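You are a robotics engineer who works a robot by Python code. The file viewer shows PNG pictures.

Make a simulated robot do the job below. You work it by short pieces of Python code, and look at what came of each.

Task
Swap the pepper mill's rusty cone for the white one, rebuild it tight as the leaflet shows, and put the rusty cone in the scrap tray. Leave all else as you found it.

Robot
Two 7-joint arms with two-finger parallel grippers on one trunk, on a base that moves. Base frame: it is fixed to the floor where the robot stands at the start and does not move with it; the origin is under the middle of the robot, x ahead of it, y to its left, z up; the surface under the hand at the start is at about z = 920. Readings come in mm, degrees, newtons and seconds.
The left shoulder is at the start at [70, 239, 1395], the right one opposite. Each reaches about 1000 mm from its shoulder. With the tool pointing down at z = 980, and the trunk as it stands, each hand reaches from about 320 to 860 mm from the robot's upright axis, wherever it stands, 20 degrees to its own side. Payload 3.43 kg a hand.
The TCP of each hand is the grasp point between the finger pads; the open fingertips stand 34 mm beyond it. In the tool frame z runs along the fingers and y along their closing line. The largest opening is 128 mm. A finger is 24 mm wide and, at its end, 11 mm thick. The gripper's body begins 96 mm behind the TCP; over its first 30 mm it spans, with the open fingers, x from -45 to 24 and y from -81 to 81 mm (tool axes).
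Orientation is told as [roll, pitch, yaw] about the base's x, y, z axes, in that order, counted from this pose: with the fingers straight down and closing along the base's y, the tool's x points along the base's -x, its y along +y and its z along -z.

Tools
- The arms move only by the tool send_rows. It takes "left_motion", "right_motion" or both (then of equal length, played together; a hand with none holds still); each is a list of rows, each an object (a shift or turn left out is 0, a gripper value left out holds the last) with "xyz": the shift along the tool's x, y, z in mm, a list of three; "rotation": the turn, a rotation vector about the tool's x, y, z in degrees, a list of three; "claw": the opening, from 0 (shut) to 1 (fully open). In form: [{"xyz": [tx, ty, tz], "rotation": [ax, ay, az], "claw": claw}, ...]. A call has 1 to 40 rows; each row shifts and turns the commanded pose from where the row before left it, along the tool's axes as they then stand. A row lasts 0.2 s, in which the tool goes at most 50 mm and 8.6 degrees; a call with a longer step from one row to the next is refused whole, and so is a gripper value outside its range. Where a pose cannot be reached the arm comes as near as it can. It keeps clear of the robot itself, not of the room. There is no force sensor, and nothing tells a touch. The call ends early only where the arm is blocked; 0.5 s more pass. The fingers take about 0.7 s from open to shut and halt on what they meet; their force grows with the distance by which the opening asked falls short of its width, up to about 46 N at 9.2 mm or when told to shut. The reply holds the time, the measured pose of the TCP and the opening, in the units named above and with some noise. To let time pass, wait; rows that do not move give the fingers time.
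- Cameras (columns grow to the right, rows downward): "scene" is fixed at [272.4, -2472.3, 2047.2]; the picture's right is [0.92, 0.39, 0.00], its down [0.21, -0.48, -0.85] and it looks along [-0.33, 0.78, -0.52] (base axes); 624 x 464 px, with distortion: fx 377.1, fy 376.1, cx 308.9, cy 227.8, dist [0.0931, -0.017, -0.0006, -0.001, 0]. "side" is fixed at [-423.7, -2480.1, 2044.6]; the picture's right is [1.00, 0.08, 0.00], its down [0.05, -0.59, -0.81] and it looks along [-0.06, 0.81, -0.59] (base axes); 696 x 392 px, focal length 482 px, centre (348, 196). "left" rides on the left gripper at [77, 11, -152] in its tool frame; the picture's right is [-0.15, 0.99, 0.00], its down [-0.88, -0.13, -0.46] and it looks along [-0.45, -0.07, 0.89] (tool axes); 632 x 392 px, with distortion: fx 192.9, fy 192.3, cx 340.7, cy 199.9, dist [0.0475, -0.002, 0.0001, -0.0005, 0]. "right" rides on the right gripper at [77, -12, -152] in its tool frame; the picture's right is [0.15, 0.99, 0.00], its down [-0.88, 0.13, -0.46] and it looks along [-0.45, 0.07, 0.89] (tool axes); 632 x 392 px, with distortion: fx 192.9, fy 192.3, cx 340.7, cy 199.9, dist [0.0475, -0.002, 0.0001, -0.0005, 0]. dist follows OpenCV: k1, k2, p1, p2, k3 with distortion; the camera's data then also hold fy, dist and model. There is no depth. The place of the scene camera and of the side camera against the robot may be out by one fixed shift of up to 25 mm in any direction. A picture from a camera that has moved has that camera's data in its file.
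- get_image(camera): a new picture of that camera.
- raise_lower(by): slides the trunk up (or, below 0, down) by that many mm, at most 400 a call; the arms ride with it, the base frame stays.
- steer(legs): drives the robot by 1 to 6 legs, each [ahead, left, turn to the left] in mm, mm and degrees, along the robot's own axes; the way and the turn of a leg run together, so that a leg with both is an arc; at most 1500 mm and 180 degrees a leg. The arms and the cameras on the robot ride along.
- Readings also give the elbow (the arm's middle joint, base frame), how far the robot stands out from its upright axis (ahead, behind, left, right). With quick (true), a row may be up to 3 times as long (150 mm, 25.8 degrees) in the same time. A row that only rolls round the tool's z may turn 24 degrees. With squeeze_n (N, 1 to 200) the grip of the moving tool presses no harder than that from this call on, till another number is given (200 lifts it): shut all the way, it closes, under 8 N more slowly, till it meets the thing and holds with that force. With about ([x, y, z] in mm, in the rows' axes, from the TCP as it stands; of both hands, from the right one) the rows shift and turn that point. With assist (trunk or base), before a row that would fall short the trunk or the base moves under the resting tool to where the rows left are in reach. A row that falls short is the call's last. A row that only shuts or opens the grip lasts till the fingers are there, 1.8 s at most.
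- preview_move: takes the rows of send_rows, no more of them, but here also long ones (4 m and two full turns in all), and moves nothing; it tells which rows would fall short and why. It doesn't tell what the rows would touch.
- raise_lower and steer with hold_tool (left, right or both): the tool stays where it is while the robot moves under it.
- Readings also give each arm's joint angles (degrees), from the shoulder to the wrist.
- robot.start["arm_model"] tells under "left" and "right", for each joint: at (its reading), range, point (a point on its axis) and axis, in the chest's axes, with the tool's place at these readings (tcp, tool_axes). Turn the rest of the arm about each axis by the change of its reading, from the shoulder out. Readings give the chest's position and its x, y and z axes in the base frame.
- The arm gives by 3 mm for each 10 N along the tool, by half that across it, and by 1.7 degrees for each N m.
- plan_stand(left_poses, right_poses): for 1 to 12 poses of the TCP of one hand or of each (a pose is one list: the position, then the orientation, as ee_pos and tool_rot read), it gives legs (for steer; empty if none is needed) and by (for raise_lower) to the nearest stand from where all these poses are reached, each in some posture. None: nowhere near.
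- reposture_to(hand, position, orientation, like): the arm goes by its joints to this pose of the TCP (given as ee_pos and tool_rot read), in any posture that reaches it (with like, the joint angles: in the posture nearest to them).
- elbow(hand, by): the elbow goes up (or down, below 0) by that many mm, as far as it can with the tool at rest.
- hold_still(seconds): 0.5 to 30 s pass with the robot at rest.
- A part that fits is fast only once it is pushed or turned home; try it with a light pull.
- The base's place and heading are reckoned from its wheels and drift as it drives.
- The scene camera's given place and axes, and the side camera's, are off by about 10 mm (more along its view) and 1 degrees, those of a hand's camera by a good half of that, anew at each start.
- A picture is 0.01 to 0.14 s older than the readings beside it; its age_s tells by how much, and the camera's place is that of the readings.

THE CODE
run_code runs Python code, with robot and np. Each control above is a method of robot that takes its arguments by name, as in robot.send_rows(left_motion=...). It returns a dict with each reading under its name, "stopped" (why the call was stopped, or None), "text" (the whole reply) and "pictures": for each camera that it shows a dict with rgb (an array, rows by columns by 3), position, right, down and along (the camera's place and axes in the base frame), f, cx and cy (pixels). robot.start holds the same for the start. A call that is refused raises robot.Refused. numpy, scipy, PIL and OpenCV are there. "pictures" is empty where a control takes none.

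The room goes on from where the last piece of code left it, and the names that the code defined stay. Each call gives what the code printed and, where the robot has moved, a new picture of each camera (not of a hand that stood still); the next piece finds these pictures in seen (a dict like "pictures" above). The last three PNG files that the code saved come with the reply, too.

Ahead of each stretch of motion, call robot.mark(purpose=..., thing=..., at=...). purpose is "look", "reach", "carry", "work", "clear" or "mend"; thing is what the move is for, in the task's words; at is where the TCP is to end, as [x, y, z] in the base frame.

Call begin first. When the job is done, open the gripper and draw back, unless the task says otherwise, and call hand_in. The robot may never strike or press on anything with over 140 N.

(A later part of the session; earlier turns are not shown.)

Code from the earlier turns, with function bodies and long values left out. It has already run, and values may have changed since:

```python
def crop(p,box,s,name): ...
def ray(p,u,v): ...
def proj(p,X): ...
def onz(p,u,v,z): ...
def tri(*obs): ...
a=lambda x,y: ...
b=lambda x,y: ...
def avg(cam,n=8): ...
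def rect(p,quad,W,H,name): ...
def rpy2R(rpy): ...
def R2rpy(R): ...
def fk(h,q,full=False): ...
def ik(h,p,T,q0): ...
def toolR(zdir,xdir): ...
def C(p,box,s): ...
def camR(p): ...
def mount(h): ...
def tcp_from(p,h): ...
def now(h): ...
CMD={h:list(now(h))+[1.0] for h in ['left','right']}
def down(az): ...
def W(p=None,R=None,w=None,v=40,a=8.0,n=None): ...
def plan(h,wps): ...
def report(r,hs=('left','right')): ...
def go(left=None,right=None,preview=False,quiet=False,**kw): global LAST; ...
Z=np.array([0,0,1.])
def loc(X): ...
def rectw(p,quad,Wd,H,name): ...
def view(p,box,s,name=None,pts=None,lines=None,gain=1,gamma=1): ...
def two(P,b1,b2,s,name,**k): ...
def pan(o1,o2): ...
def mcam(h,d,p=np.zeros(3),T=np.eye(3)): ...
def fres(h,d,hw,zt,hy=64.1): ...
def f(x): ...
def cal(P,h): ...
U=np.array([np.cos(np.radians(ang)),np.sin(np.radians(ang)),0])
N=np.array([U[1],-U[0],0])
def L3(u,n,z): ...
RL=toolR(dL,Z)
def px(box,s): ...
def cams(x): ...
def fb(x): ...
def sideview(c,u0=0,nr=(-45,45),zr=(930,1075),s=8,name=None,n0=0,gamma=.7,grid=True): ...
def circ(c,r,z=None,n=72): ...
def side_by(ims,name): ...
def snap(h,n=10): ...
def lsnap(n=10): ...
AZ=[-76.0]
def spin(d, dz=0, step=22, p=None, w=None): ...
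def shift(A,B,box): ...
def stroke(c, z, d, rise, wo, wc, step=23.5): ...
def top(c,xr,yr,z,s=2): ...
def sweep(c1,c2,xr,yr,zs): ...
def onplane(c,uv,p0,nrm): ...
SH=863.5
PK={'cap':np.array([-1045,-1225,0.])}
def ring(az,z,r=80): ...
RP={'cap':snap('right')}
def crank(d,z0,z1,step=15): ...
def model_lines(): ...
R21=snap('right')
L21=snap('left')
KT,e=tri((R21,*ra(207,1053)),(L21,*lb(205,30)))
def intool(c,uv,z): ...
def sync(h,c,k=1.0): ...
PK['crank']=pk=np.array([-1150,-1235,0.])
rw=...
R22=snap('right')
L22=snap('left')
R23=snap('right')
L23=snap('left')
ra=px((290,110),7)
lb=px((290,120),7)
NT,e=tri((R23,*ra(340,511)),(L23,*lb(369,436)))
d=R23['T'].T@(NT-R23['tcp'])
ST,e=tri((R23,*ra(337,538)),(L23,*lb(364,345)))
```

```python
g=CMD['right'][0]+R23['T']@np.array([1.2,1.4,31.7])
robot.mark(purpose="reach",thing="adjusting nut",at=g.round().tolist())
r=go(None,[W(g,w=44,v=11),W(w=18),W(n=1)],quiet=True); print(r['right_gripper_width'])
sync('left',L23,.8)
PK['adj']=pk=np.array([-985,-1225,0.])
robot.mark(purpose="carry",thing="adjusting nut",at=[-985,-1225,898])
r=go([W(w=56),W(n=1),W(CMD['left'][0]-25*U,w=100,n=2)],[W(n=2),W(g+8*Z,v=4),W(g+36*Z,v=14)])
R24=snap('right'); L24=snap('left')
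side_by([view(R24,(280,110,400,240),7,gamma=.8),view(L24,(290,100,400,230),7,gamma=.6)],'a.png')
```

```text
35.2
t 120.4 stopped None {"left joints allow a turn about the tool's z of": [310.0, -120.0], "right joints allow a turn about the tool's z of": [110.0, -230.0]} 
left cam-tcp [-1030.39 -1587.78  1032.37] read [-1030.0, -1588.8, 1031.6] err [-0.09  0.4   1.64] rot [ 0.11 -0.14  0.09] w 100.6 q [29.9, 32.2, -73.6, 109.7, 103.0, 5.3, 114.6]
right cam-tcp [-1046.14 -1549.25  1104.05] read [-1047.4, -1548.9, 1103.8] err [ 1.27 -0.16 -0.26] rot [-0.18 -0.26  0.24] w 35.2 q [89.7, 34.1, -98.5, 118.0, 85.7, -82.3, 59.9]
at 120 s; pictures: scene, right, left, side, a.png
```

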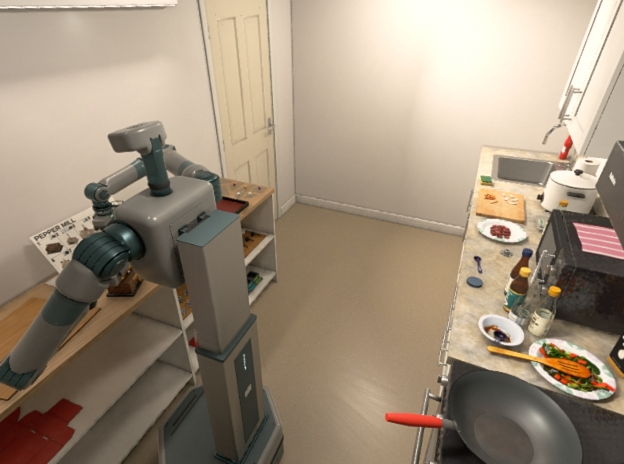

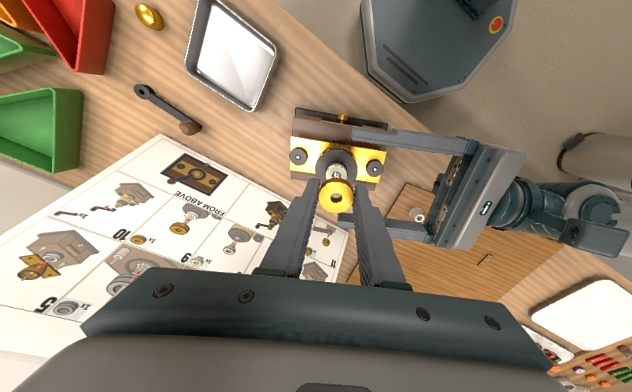

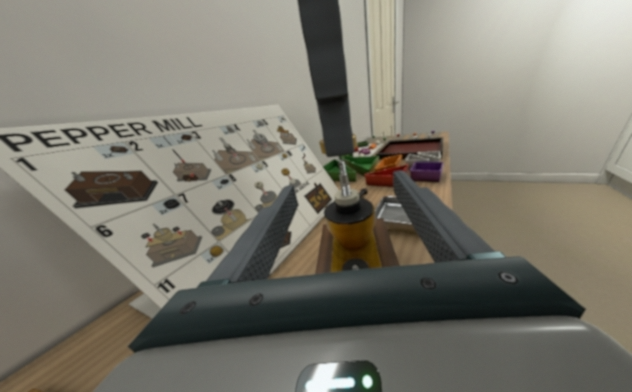

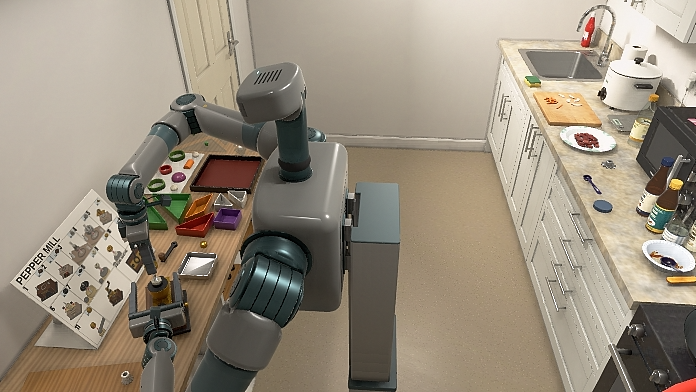

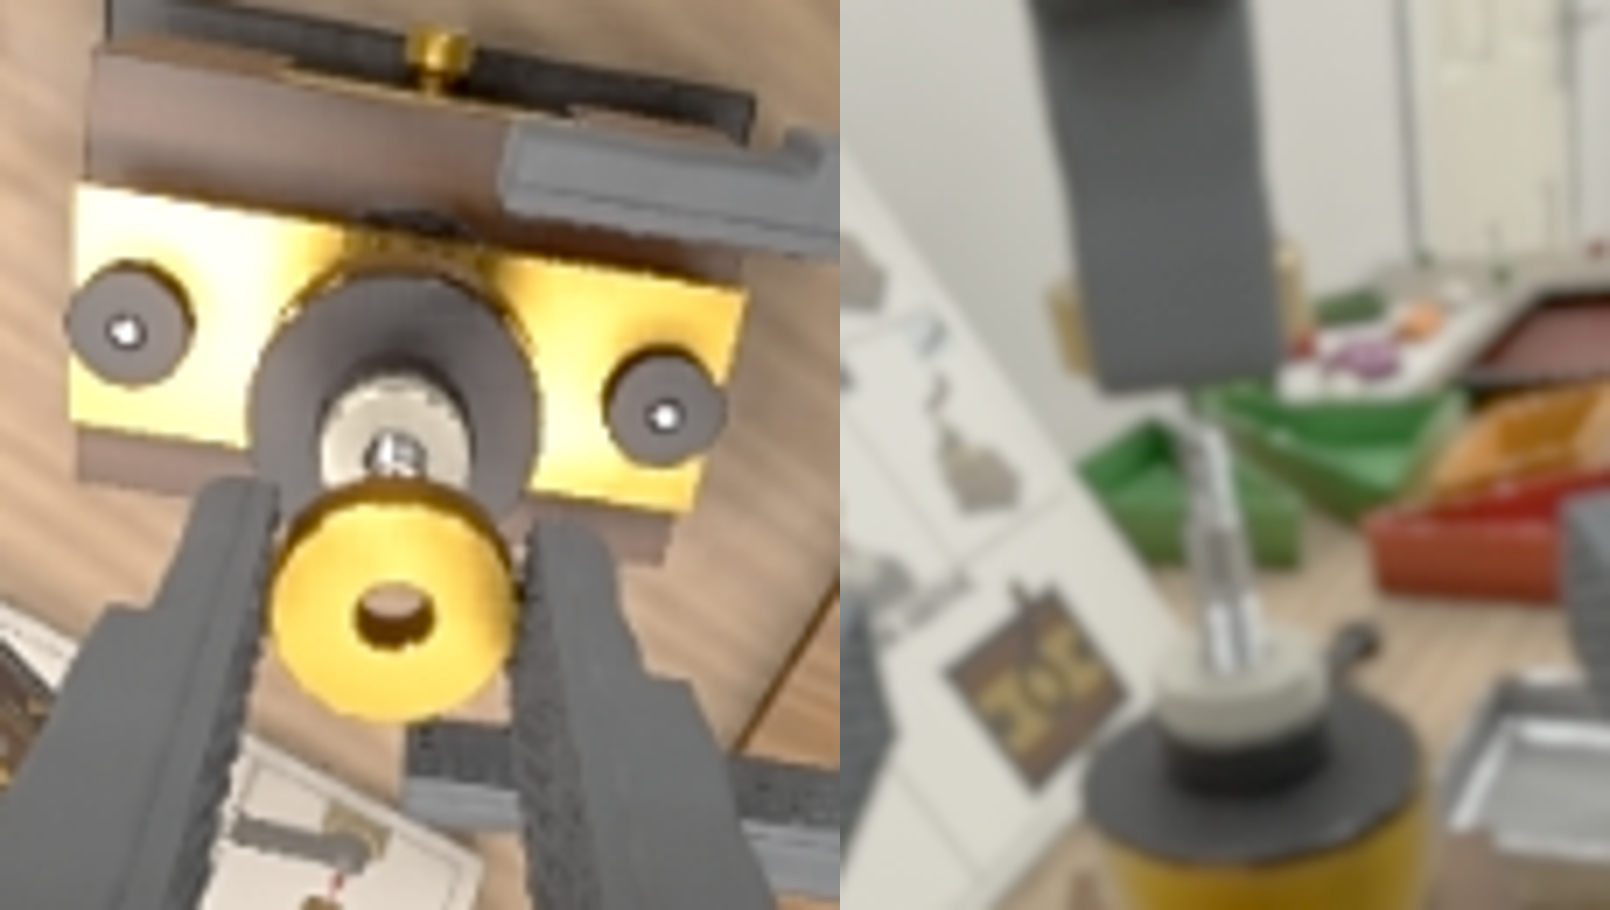

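```python
ra=px((280,110),7)
sL=onz(R24,*ra(665,415),968.4); sR=onz(R24,*ra(125,331),968.4); print(loc(sL),loc(sR),np.degrees(np.arctan2(*(sR-sL)[1::-1])))
print('nut in tool',intool(R24,ra(395,613),23.5))
M=L3(-1.8,-0.3,0)
sync('left',L24,.8)
hold=L3(-73,0.8,920.8)
lw=[W(L3(-70,0.8,1000),w=124,v=25),W(hold+12*Z,RL,v=25),W(hold,v=6)]
rw=[W([-1025,-1440,1105],down(18),v=38),W(pk+Z*1010+[0,-20,0],down(4),v=48),W(pk+Z*930,down(0),v=42),W(pk+Z*905,v=13),W(pk+Z*898,v=3.5)]; AZ[0]=0
r=go(lw,rw)
R25=snap('right'); L25=snap('left')
side_by([view(R25,(280,130,400,240),6,gamma=.8),sideview(L25,zr=(930,1065),s=7)],'a.png')
view(L25,(260,130,440,280),6,'b.png',lines=model_lines(),gamma=.7);
```

```text
[-59.96  -0.3  968.4 ] [ 56.16   0.25 968.4 ] 115.03142477522299
nut in tool [-1.92  0.06 23.5 ]
t 124.5 stopped None {"left joints allow a turn about the tool's z of": [260.0, -120.0], "right joints allow a turn about the tool's z of": [120.0, -230.0]} 
left cam-tcp [-1017.02 -1613.38   920.1 ] read [-1015.5, -1613.1, 917.7] err [-1.07  0.82 -0.7 ] rot [-0.09  0.12  0.04] w 124.4 q [7.1, 23.0, -46.2, 97.4, 108.6, -20.6, 90.4]
right cam-tcp [ -986.29 -1224.62   897.62] read [-986.0, -1224.3, 898.6] err [-1.29  0.38 -0.38] rot [-0.09 -0.3   0.06] w 35.2 q [71.3, 69.7, -110.3, 109.7, 68.6, -57.6, 48.6]
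at 124 s; pictures: scene, right, left, side, a.png, b.png
```

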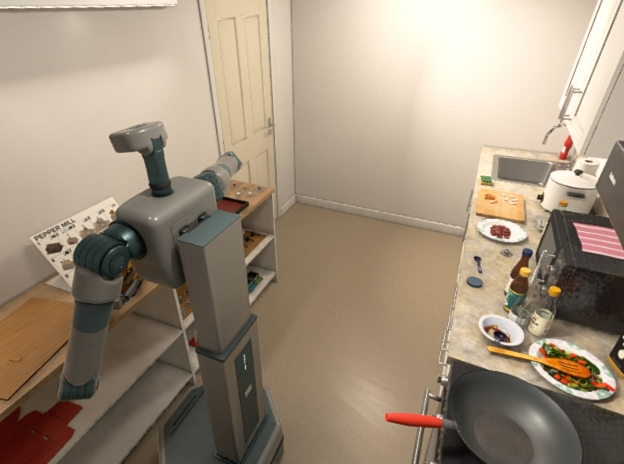

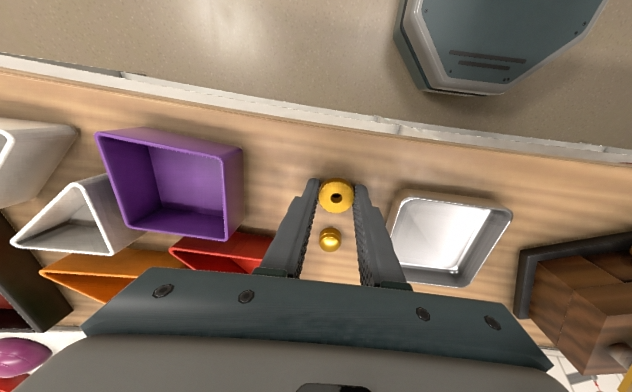

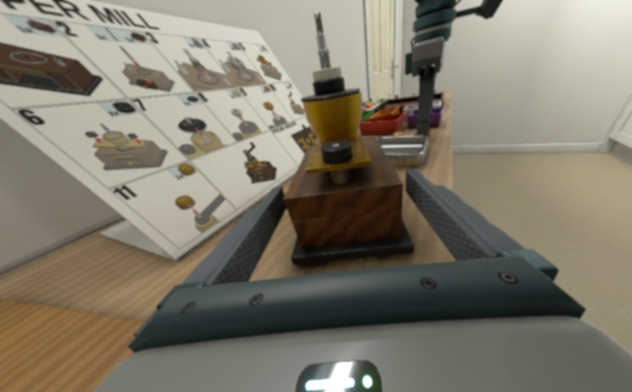

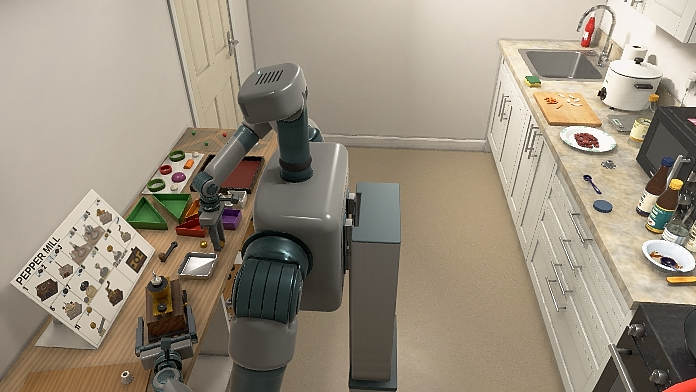

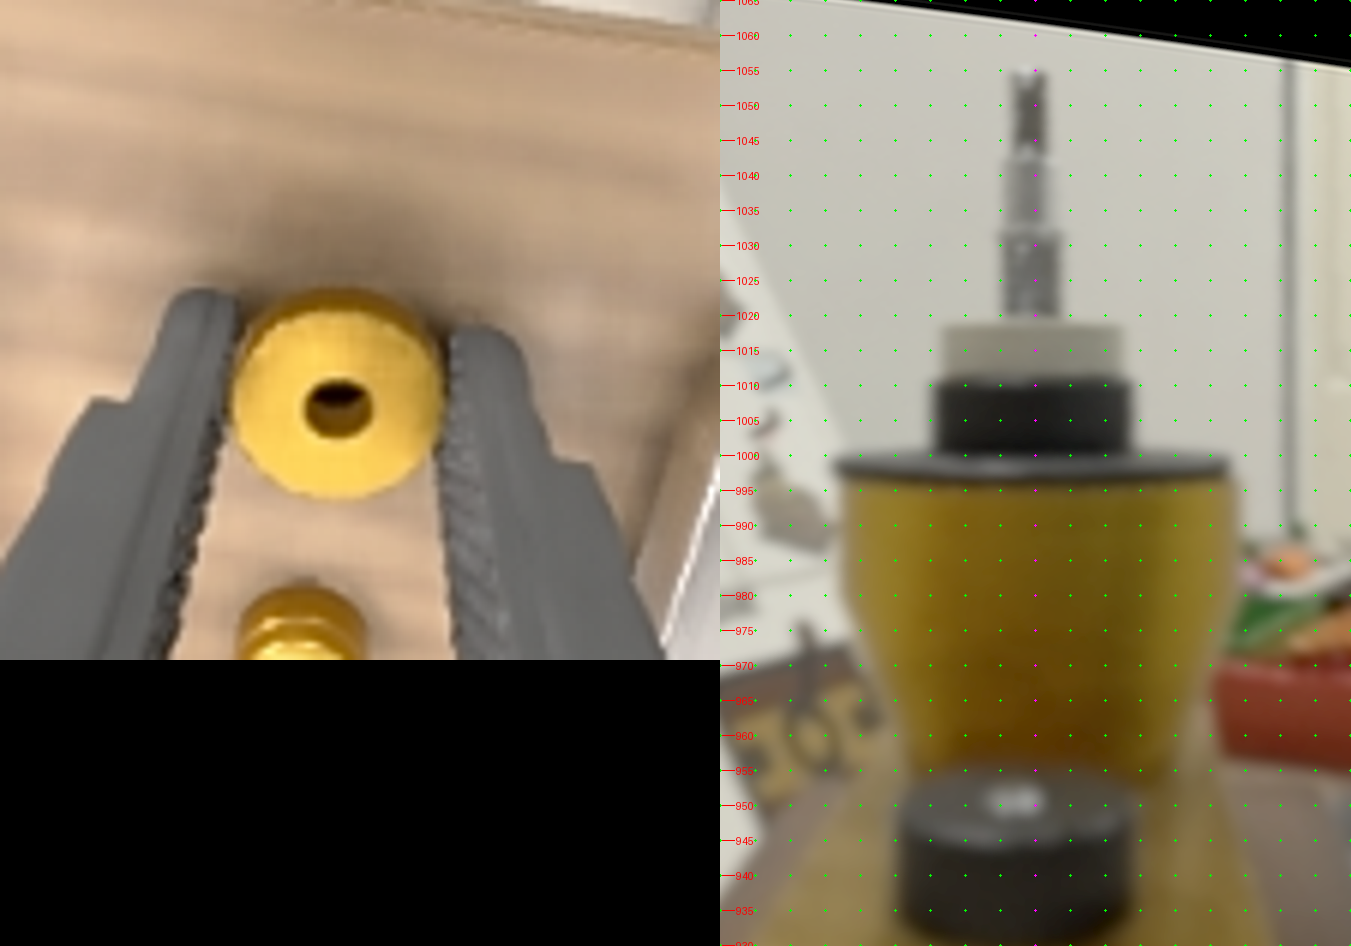

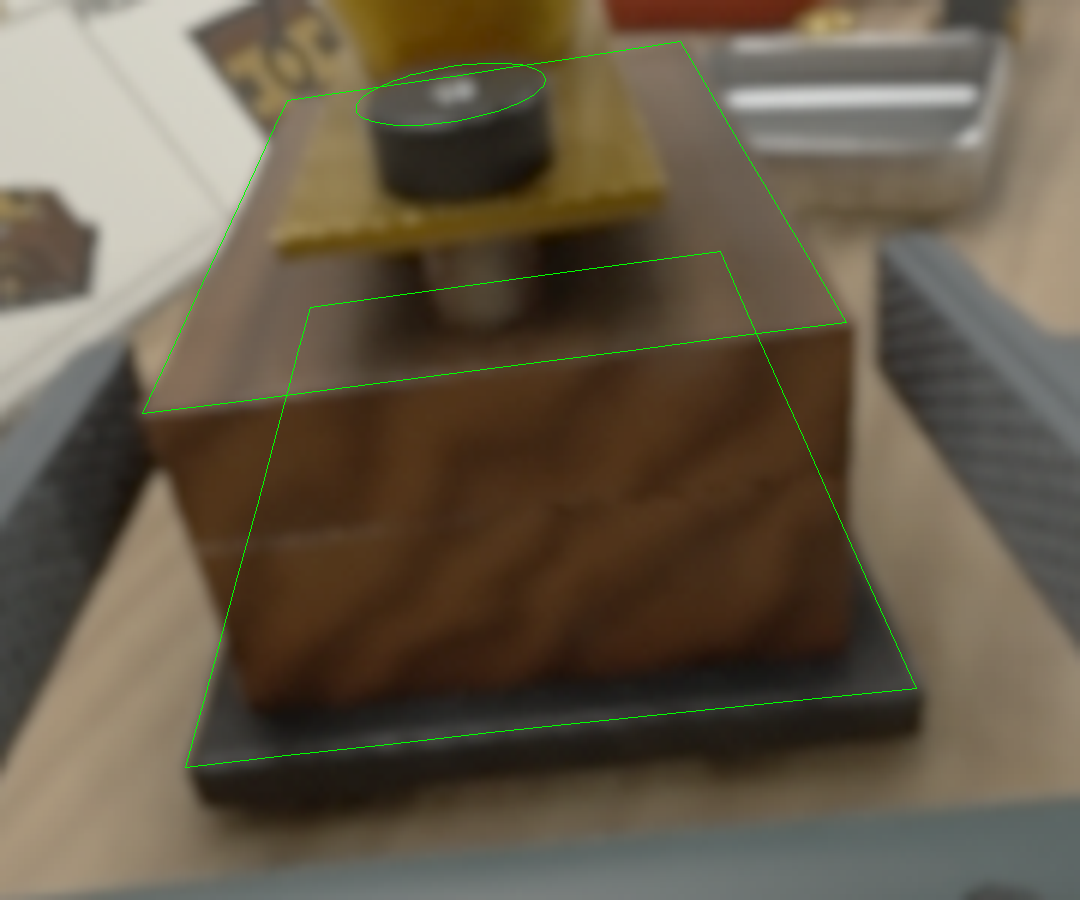

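```python
robot.mark(purpose="clear",thing="adjusting nut",at=[-985,-1225,950])
r=go([W(CMD['left'][0]-0.5*N+1*Z,w=104,n=2),W(w=85,n=2)],[W(w=50),W(pk+Z*950,v=26)],quiet=True)
RP['adj']=snap('right')
robot.mark(purpose="reach",thing="lid",at=L3(0,-0.7,1100).round().tolist())
r=go(None,[W([-1020,-1380,1100],down(-32),v=48),W(L3(0,-0.7,1112),down(-64.7),w=46,v=40),W(L3(0,-0.7,1075),v=20)]); AZ[0]=-64.7
R26=snap('right'); L26=snap('left'); print(r['left_gripper_width'],loc(L26['tcp']))
side_by([view(R26,(280,90,400,230),7,gamma=.8,lines=model_lines()+[circ(L3(0,-.7,0),28.3,1000),circ(L3(0,-.7,0),12.8,1019.5)]),sideview(L26,zr=(930,1065),s=7)],'a.png')
```

```text
t 129.2 stopped None {"right joints allow a turn about the tool's z of": [20.0, -320.0]} 
right cam-tcp [-1046.89 -1548.94  1076.05] read [-1049.4, -1548.7, 1076.4] err [ 1.62 -0.09  1.05] rot [ 0.06  0.11 -0.02] w 45.9 q [85.5, 34.0, -97.3, 117.1, 81.9, -83.1, 149.9]
99.9 [-72.4   -0.53 919.46]
at 129 s; pictures: scene, right, left, side, a.png
```

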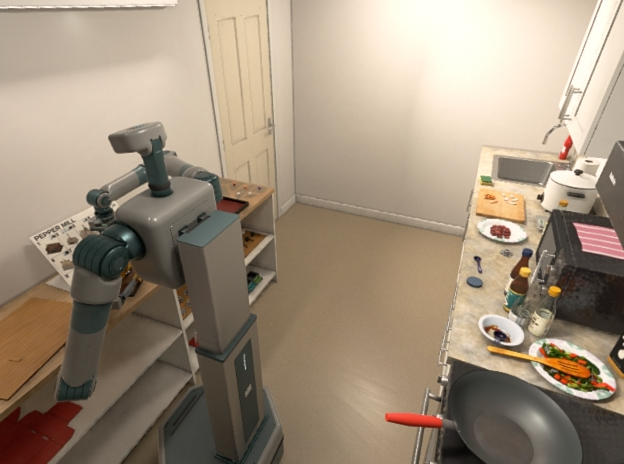

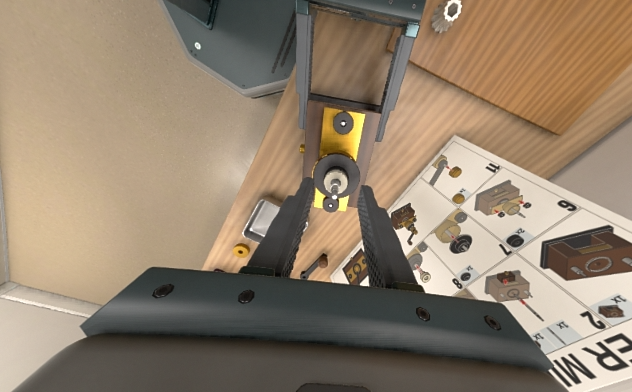

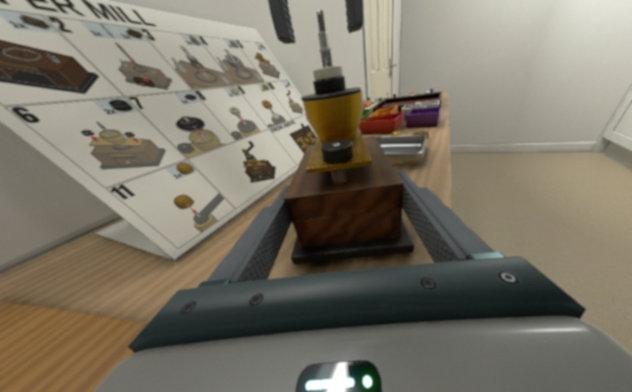

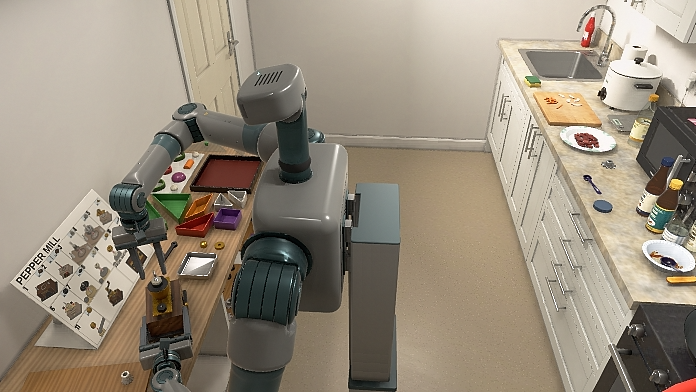

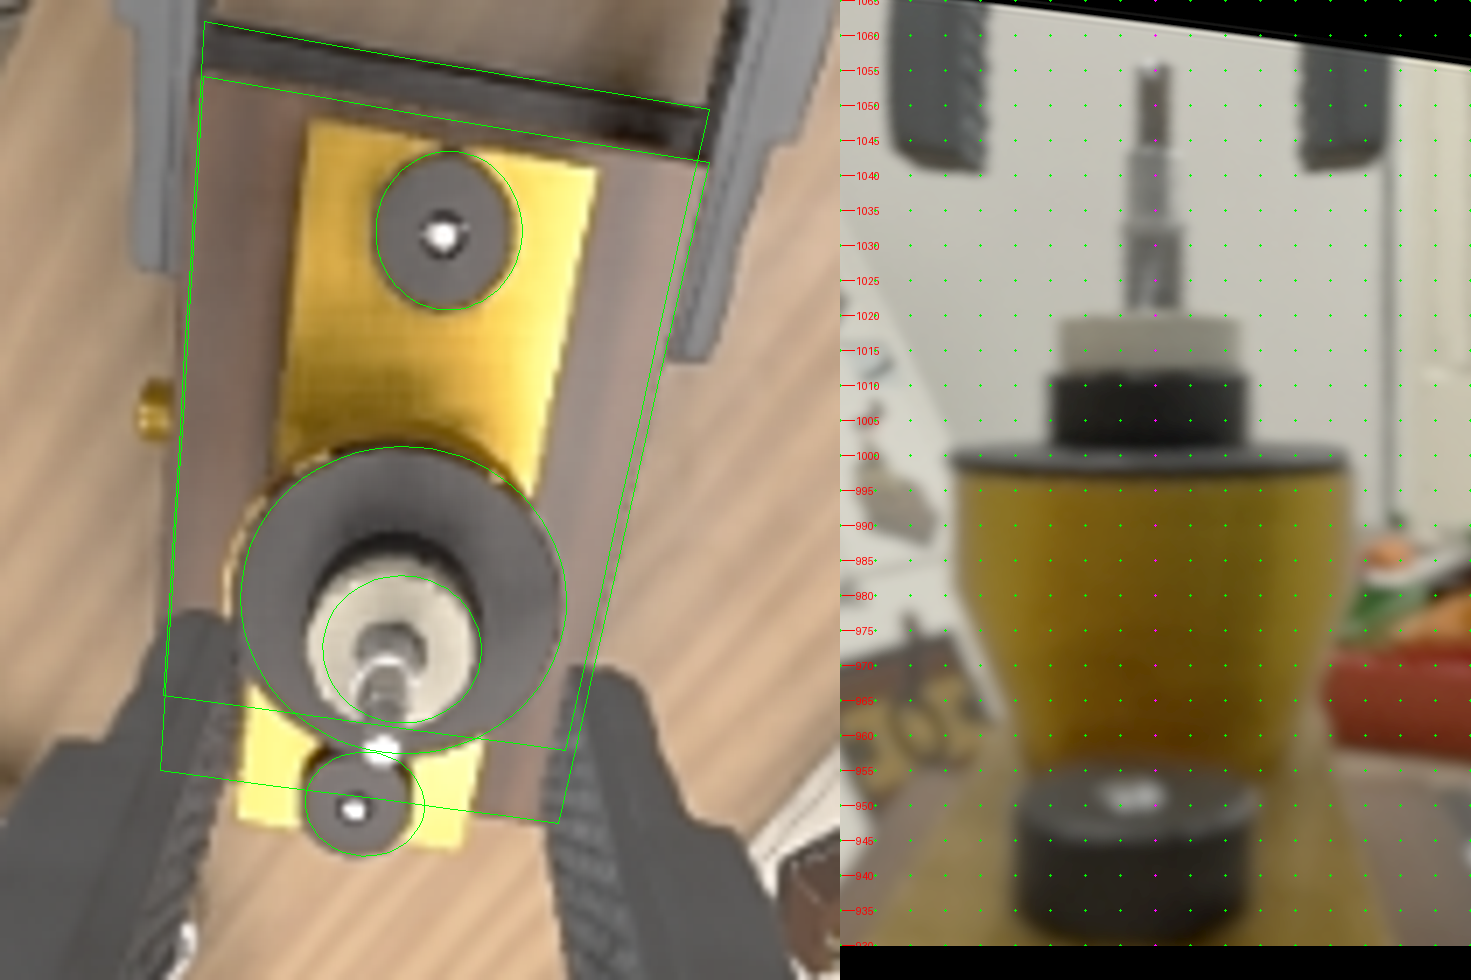

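```python
LC=dict(L26)
ra=px((280,90),7)
d=intool(R26,ra(392,641),1075.3-1019.8); print(d)
g=CMD['right'][0]+R26['T']@np.array([d[0]*.7,d[1]*.7,39.3]); print(loc(g))
robot.mark(purpose="reach",thing="lid",at=g.round().tolist())
r=go(None,[W(g+8*Z,w=40,v=16),W(g,v=4),W(w=12),W(n=1)],quiet=True); print(r['right_gripper_width'])
GR={'lid':snap('right')}; GL={'lid':lsnap()}
robot.mark(purpose="carry",thing="lid",at=[-1150,-1390,900])
r=go(None,[W(g+8*Z,v=3),W(g+34*Z,v=9)])
R27=snap('right'); L27=lsnap()
side_by([view(R27,(280,100,400,240),6,gamma=.8),sideview(GL['lid'],zr=(985,1065),s=6),sideview(L27,zr=(985,1065),s=6)],'a.png')
```

```text
[ 2.   -1.66 55.5 ]
[  -1.33    0.41 1035.7 ]
29.1
t 132.8 stopped None {"right joints allow a turn about the tool's z of": [20.0, -320.0]} 
right cam-tcp [-1046.08 -1550.93  1069.3 ] read [-1047.0, -1551.2, 1068.7] err [ 0.86 -1.35 -0.4 ] rot [-0.05 -0.06 -0.15] w 29.1 q [84.8, 33.6, -97.6, 116.9, 81.2, -82.6, 150.1]
at 133 s; pictures: scene, right, side, a.png
```

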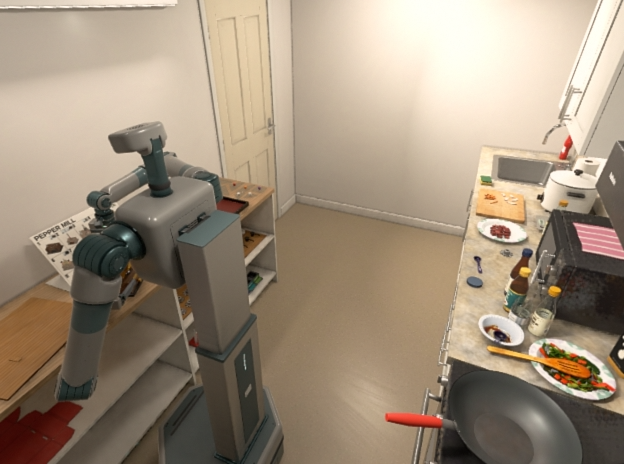

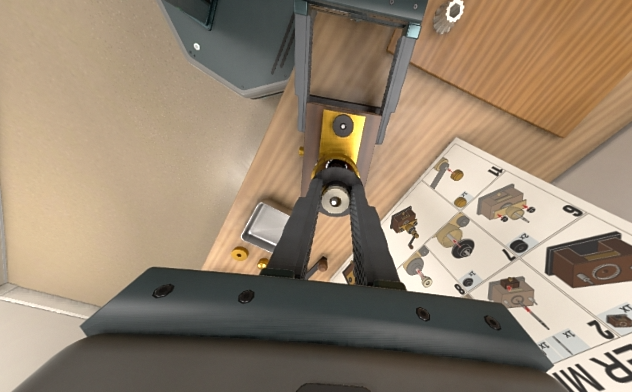

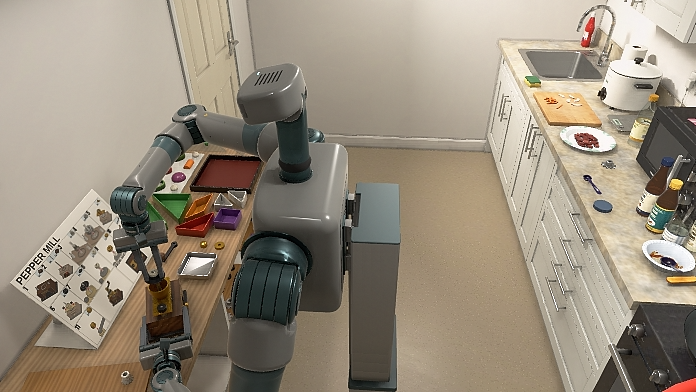

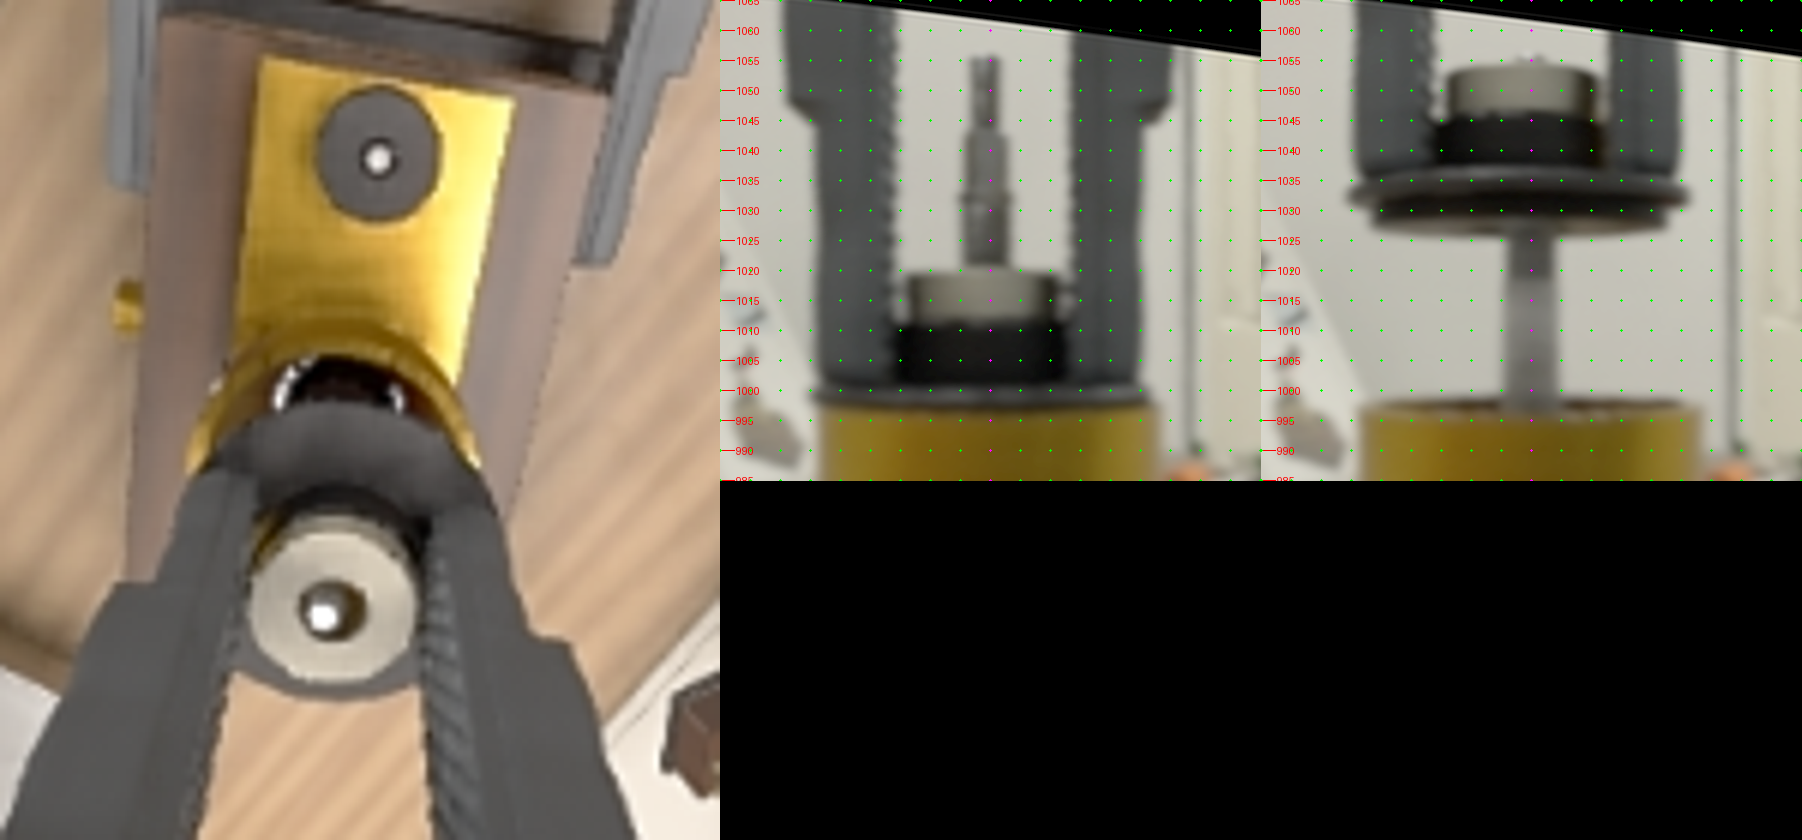

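```python
PK['lid']=pk=np.array([-1150,-1392,0.])
rw=[W(g+78*Z,v=15),W([-1090,-1470,1110],v=35),W(pk+Z*1040+[5,-8,0],v=42),W(pk+Z*940,v=40),W(pk+Z*911,v=15),W(pk+Z*904.3,v=3.5)]
r=go(None,rw)
R28=snap('right')
robot.mark(purpose="clear",thing="lid",at=[-1150,-1392,960])
view(R28,(270,120,410,250),6,'a.png',gamma=.8);
L28=lsnap(); sideview(L28,zr=(930,1065),s=7,name='b.png');
```

```text
t 136.5 stopped None {"right joints allow a turn about the tool's z of": [60.0, -290.0]} 
right cam-tcp [-1150.17 -1395.23   904.13] read [-1150.8, -1392.4, 903.3] err [-0.17 -3.23 -0.17] rot [ 0.04 -0.02 -0.08] w 29.1 q [71.9, 41.7, -101.1, 88.6, 75.8, -66.8, 117.2]
at 137 s; pictures: scene, right, side, a.png, b.png
```

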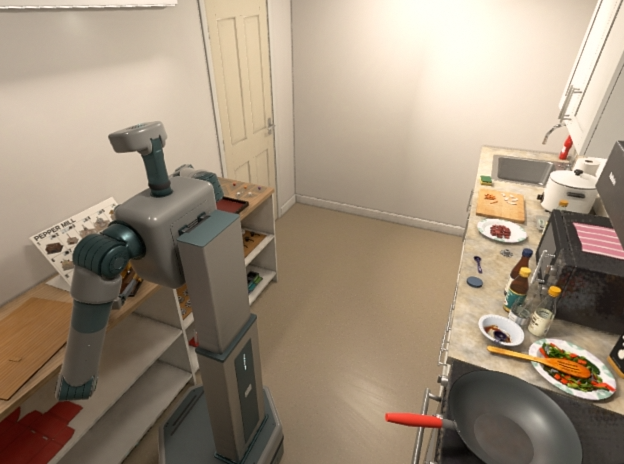

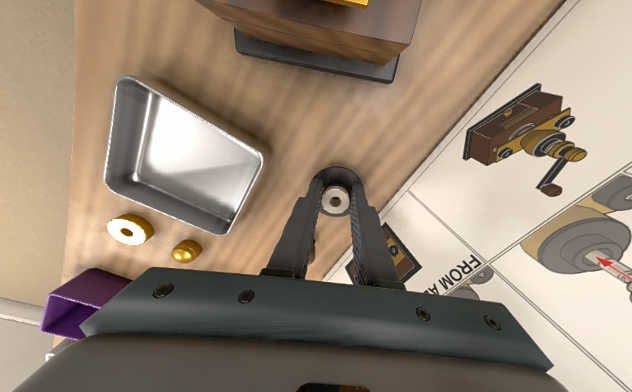

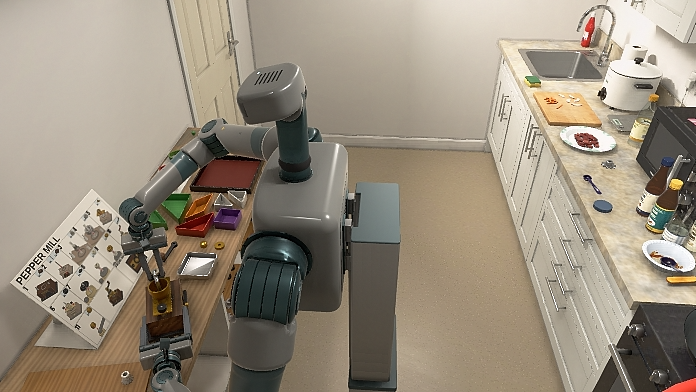

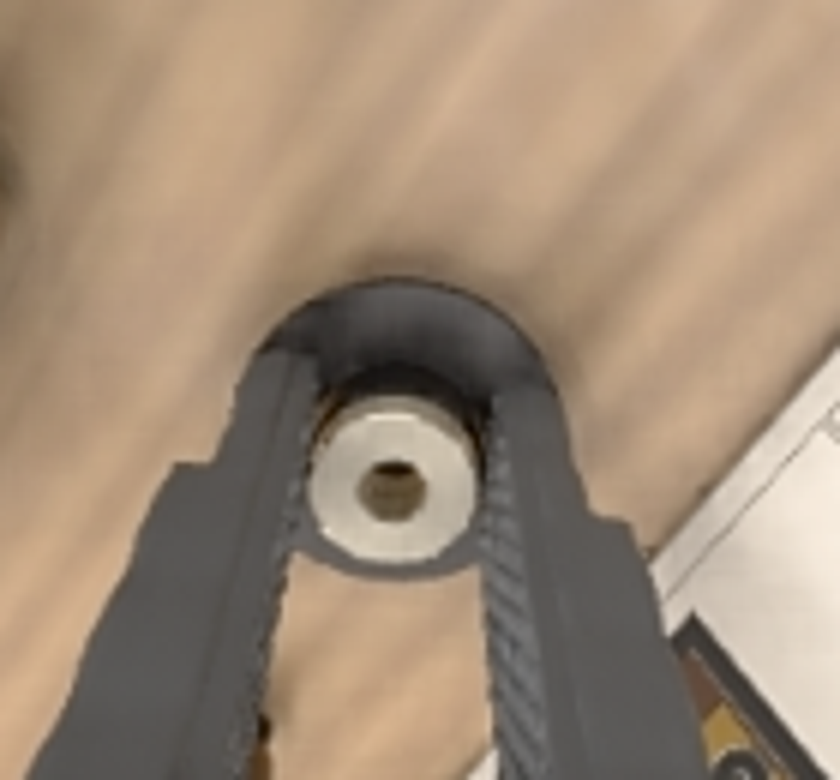

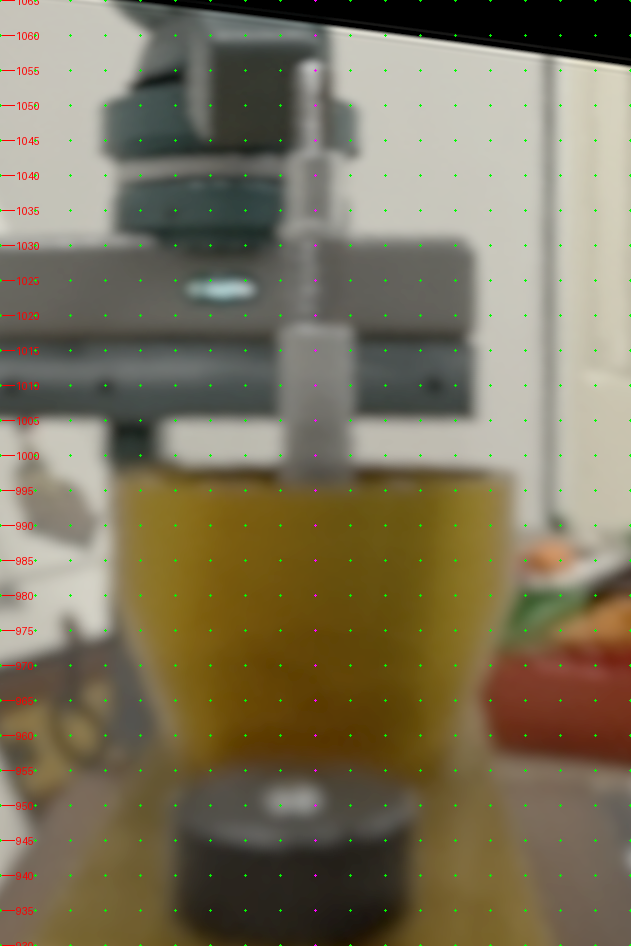

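```python
r=go(None,[W(w=44),W(pk+Z*960,v=28)],quiet=True)
RP['lid']=snap('right')
TL=L3(-58,0,0); TR=L3(58,0,0)
robot.mark(purpose="reach",thing="left thumb nut",at=(TL+Z*1020).round().tolist())
r=go(None,[W([-1120,-1460,1105],down(-66),v=45),W(L3(-45,-5,1108),down(-68),w=36,v=42),W(TL+Z*1060,v=28),W(TL+Z*1018,v=18)]); AZ[0]=-68
R29=snap('right'); L29=lsnap()
side_by([view(R29,(280,130,400,250),7,gamma=.8,lines=[circ(TL,13,967),circ(M,28.5,997.5)]),sideview(L29,u0=-58,zr=(935,1010),s=8)],'a.png')
```

```text
t 141.6 stopped None {"right joints allow a turn about the tool's z of": [10.0, -330.0]} 
right cam-tcp [-1023.08 -1604.36  1019.52] read [-1024.1, -1602.2, 1020.0] err [ 0.01 -3.38  1.52] rot [0.08 0.19 0.07] w 36.3 q [79.8, 26.4, -100.0, 115.5, 75.0, -81.1, 160.2]
at 142 s; pictures: scene, right, side, a.png
```

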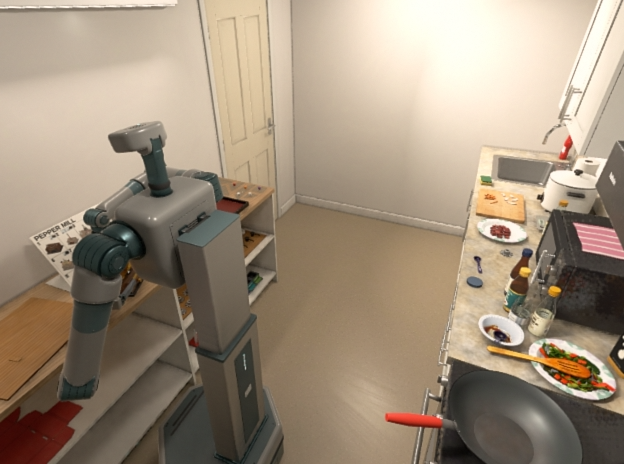

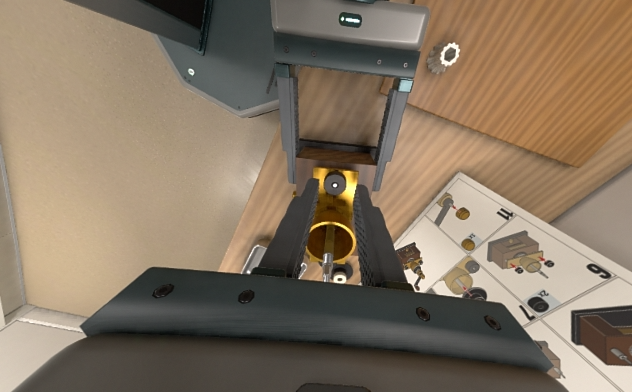

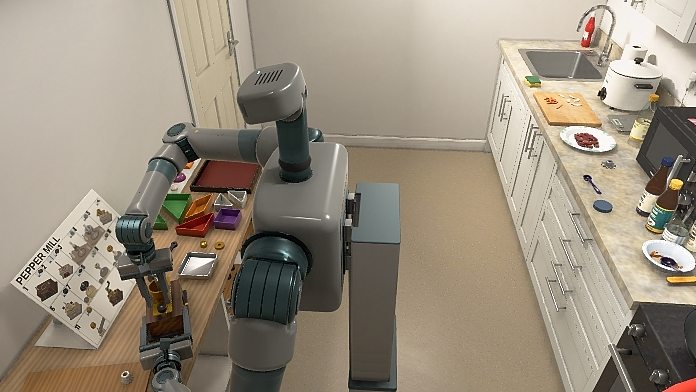

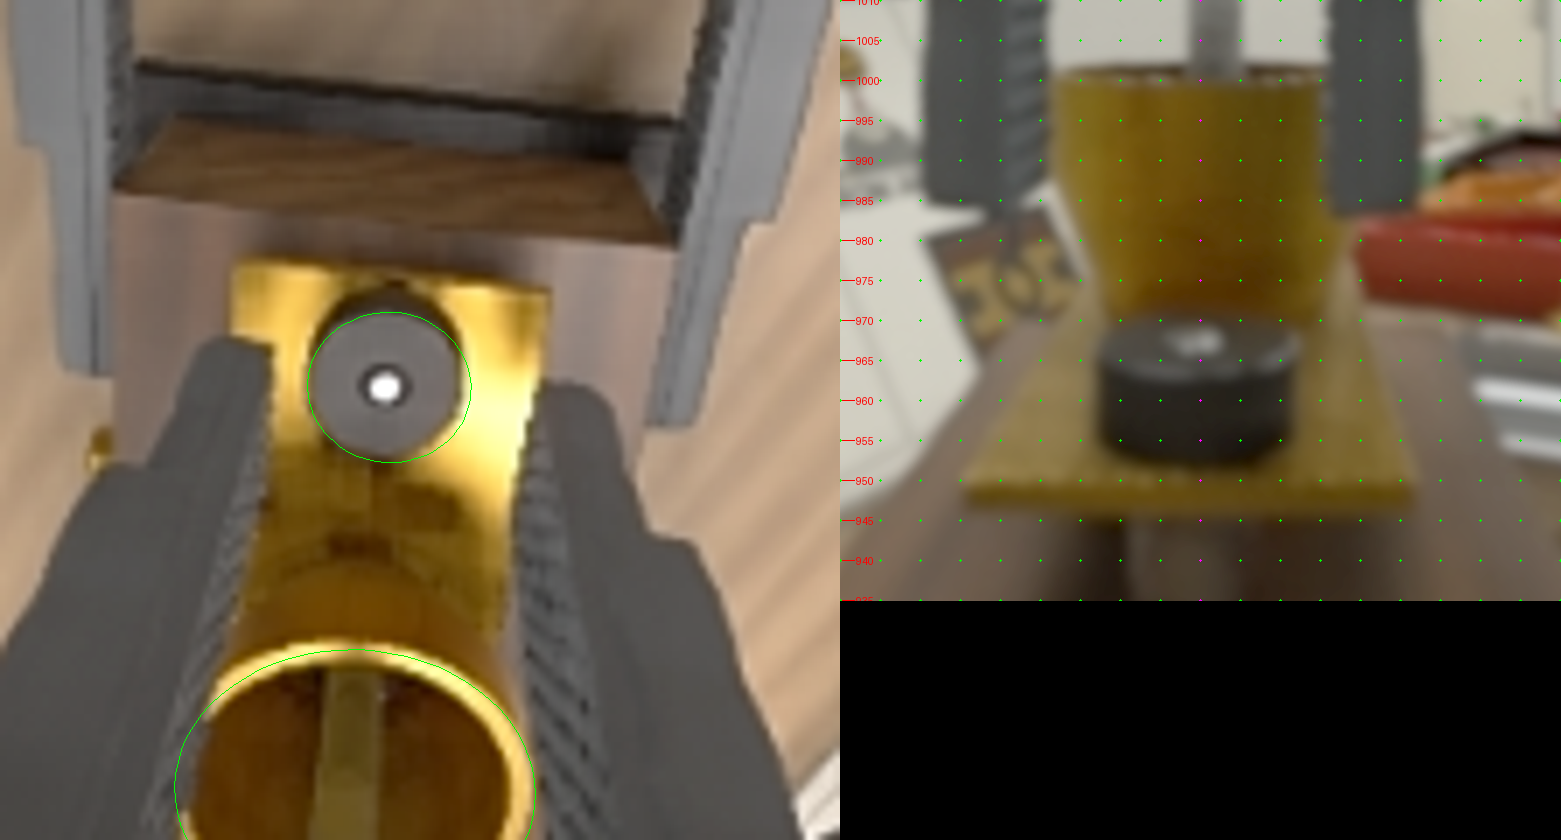

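```python
ra=px((280,130),7)
d=intool(R29,ra(384,386),1019-967); print(d)
g=CMD['right'][0]+R29['T']@np.array([d[0],d[1],1019-991.5]); print(loc(g))
robot.mark(purpose="work",thing="left thumb nut",at=g.round().tolist())
r=go(None,[W(g+7*Z,w=33,v=12),W(g,v=4),W(w=10),W(n=1)],quiet=True); print(r['right_gripper_width'])
GR['tl']=snap('right'); GL['tl']=lsnap()
r=go(None,spin(30,step=10,dz=.1)+spin(295,dz=1.4,step=23,p=g+.1*Z))
R30=snap('right'); L30=lsnap(); gTL=g
side_by([view(GR['tl'],(290,140,390,250),6,gamma=.8),sideview(GL['tl'],u0=-58,zr=(935,1010),s=7),sideview(L30,u0=-58,zr=(935,1010),s=7)],'a.png')
```

```text
[-1.01 -2.44 52.  ]
[-57.05   2.43 990.5 ]
24.4
t 147.5 stopped None {"right joints allow a turn about the tool's z of": [340.0, -10.0]} 
right cam-tcp [-1021.42 -1601.36   992.55] read [-1021.0, -1599.8, 992.5] err [-0.12 -2.27  0.56] rot [0.04 0.03 0.12] w 24.4 q [98.5, 17.1, -129.3, 114.2, 81.6, -53.3, -158.8]
at 147 s; pictures: scene, right, side, a.png
```

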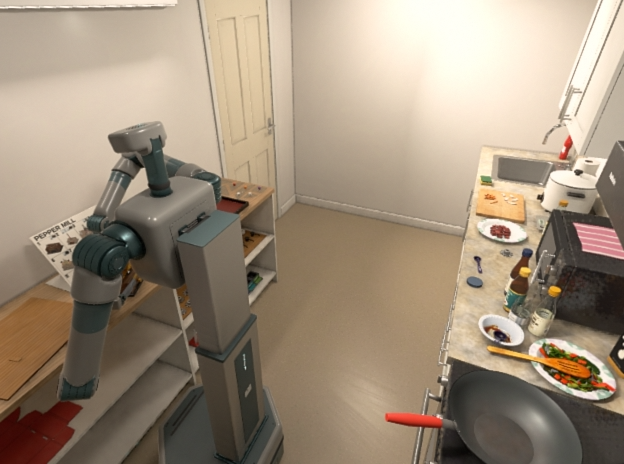

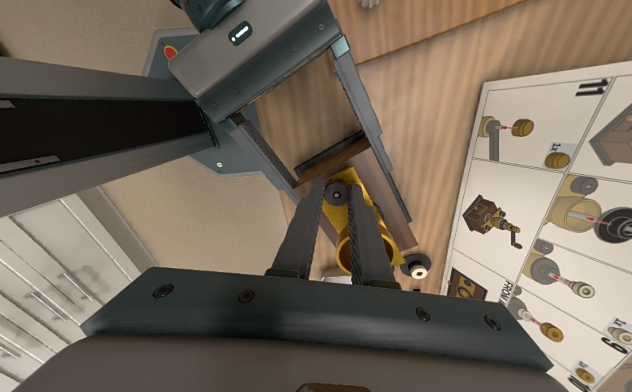

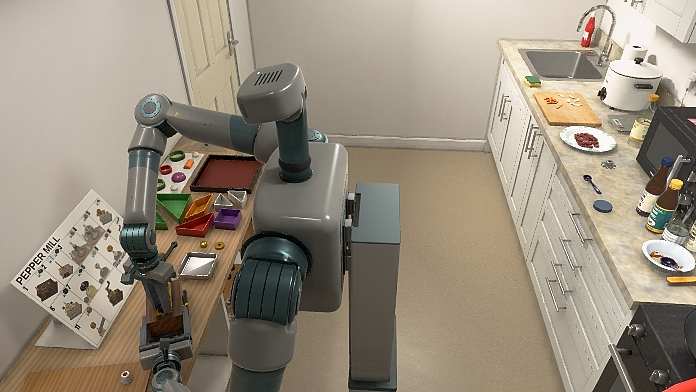

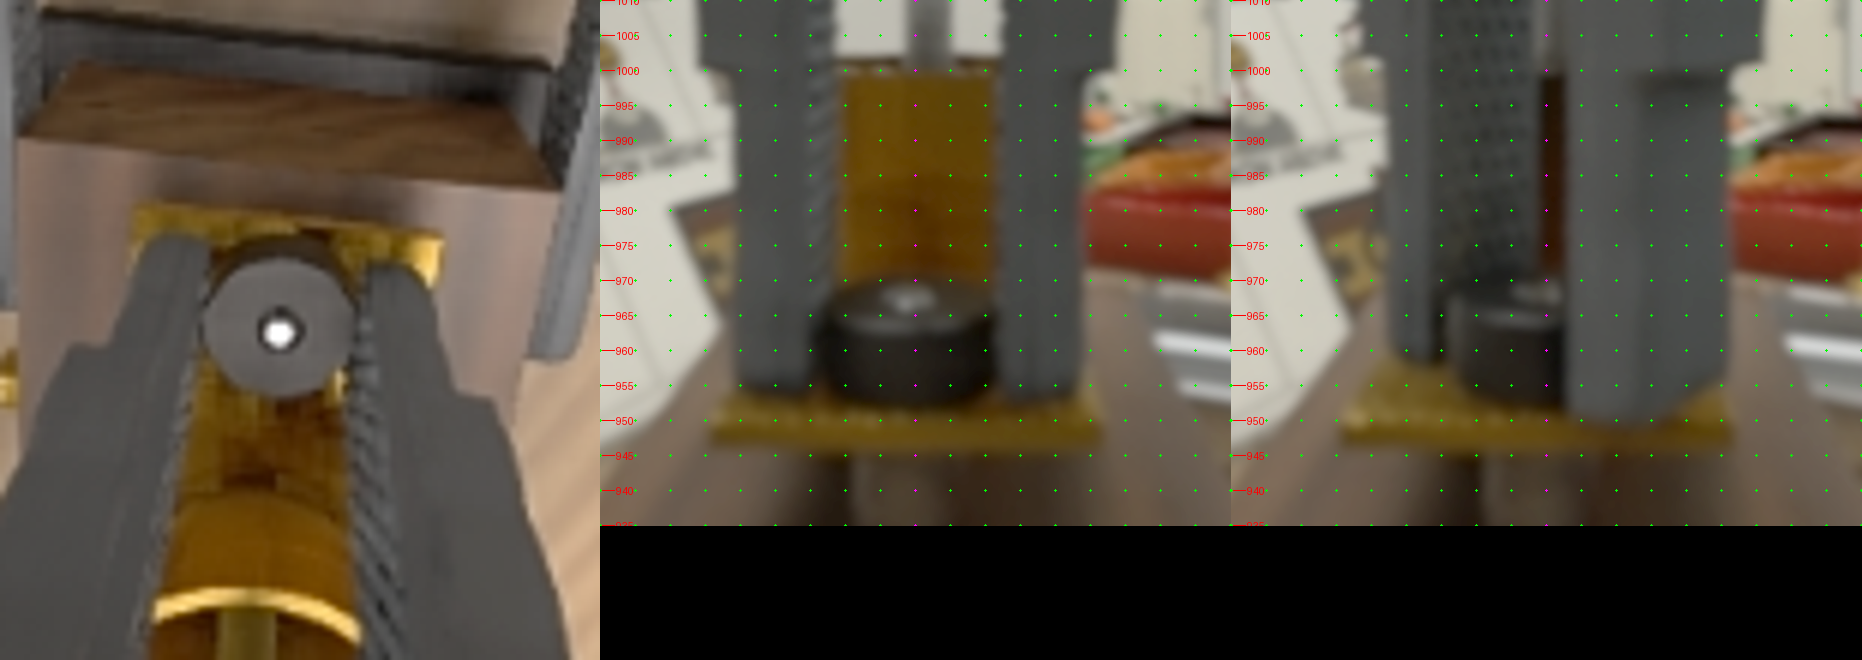

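```python
def stroke2(p,d,rise,wo,wc,off,step=23.5):
    return [W(p+off*.5),W(w=wo)]+spin(-d,p=p+off,step=step)[:-1]+[W(p,down(AZ[0]),a=24),W(w=wc)]+spin(d,dz=rise,p=p,step=step)
Ls_=[L30]
for k in (1,2):
    r=go(None,stroke2(gTL+Z*(0.4+1.0*k),325,2.8,29.3,10,-0.6*U))
    Ls_.append(lsnap())
R31=snap('right')
side_by([sideview(l,u0=-58,nr=(-35,35),zr=(940,990),s=9) for l in Ls_],'a.png')
```

```text
t 155.1 stopped None {"right joints allow a turn about the tool's z of": [340.0, -10.0]} 
right cam-tcp [-1020.46 -1601.08   991.51] read [-1022.7, -1600.9, 993.8] err [ 0.84 -1.99 -3.18] rot [-0.3  -0.14 -0.04] w 22.9 q [98.5, 17.3, -129.1, 114.4, 81.5, -53.2, -158.6]
t 162.7 stopped None {"right joints allow a turn about the tool's z of": [340.0, -10.0]} 
right cam-tcp [-1021.31 -1599.8    993.78] read [-1021.1, -1599.6, 993.3] err [-0.02 -0.71 -1.92] rot [ 0.27 -0.14 -0.22] w 22.9 q [98.3, 17.3, -128.9, 114.4, 81.6, -53.9, -158.5]
at 163 s; pictures: scene, side, a.png
```

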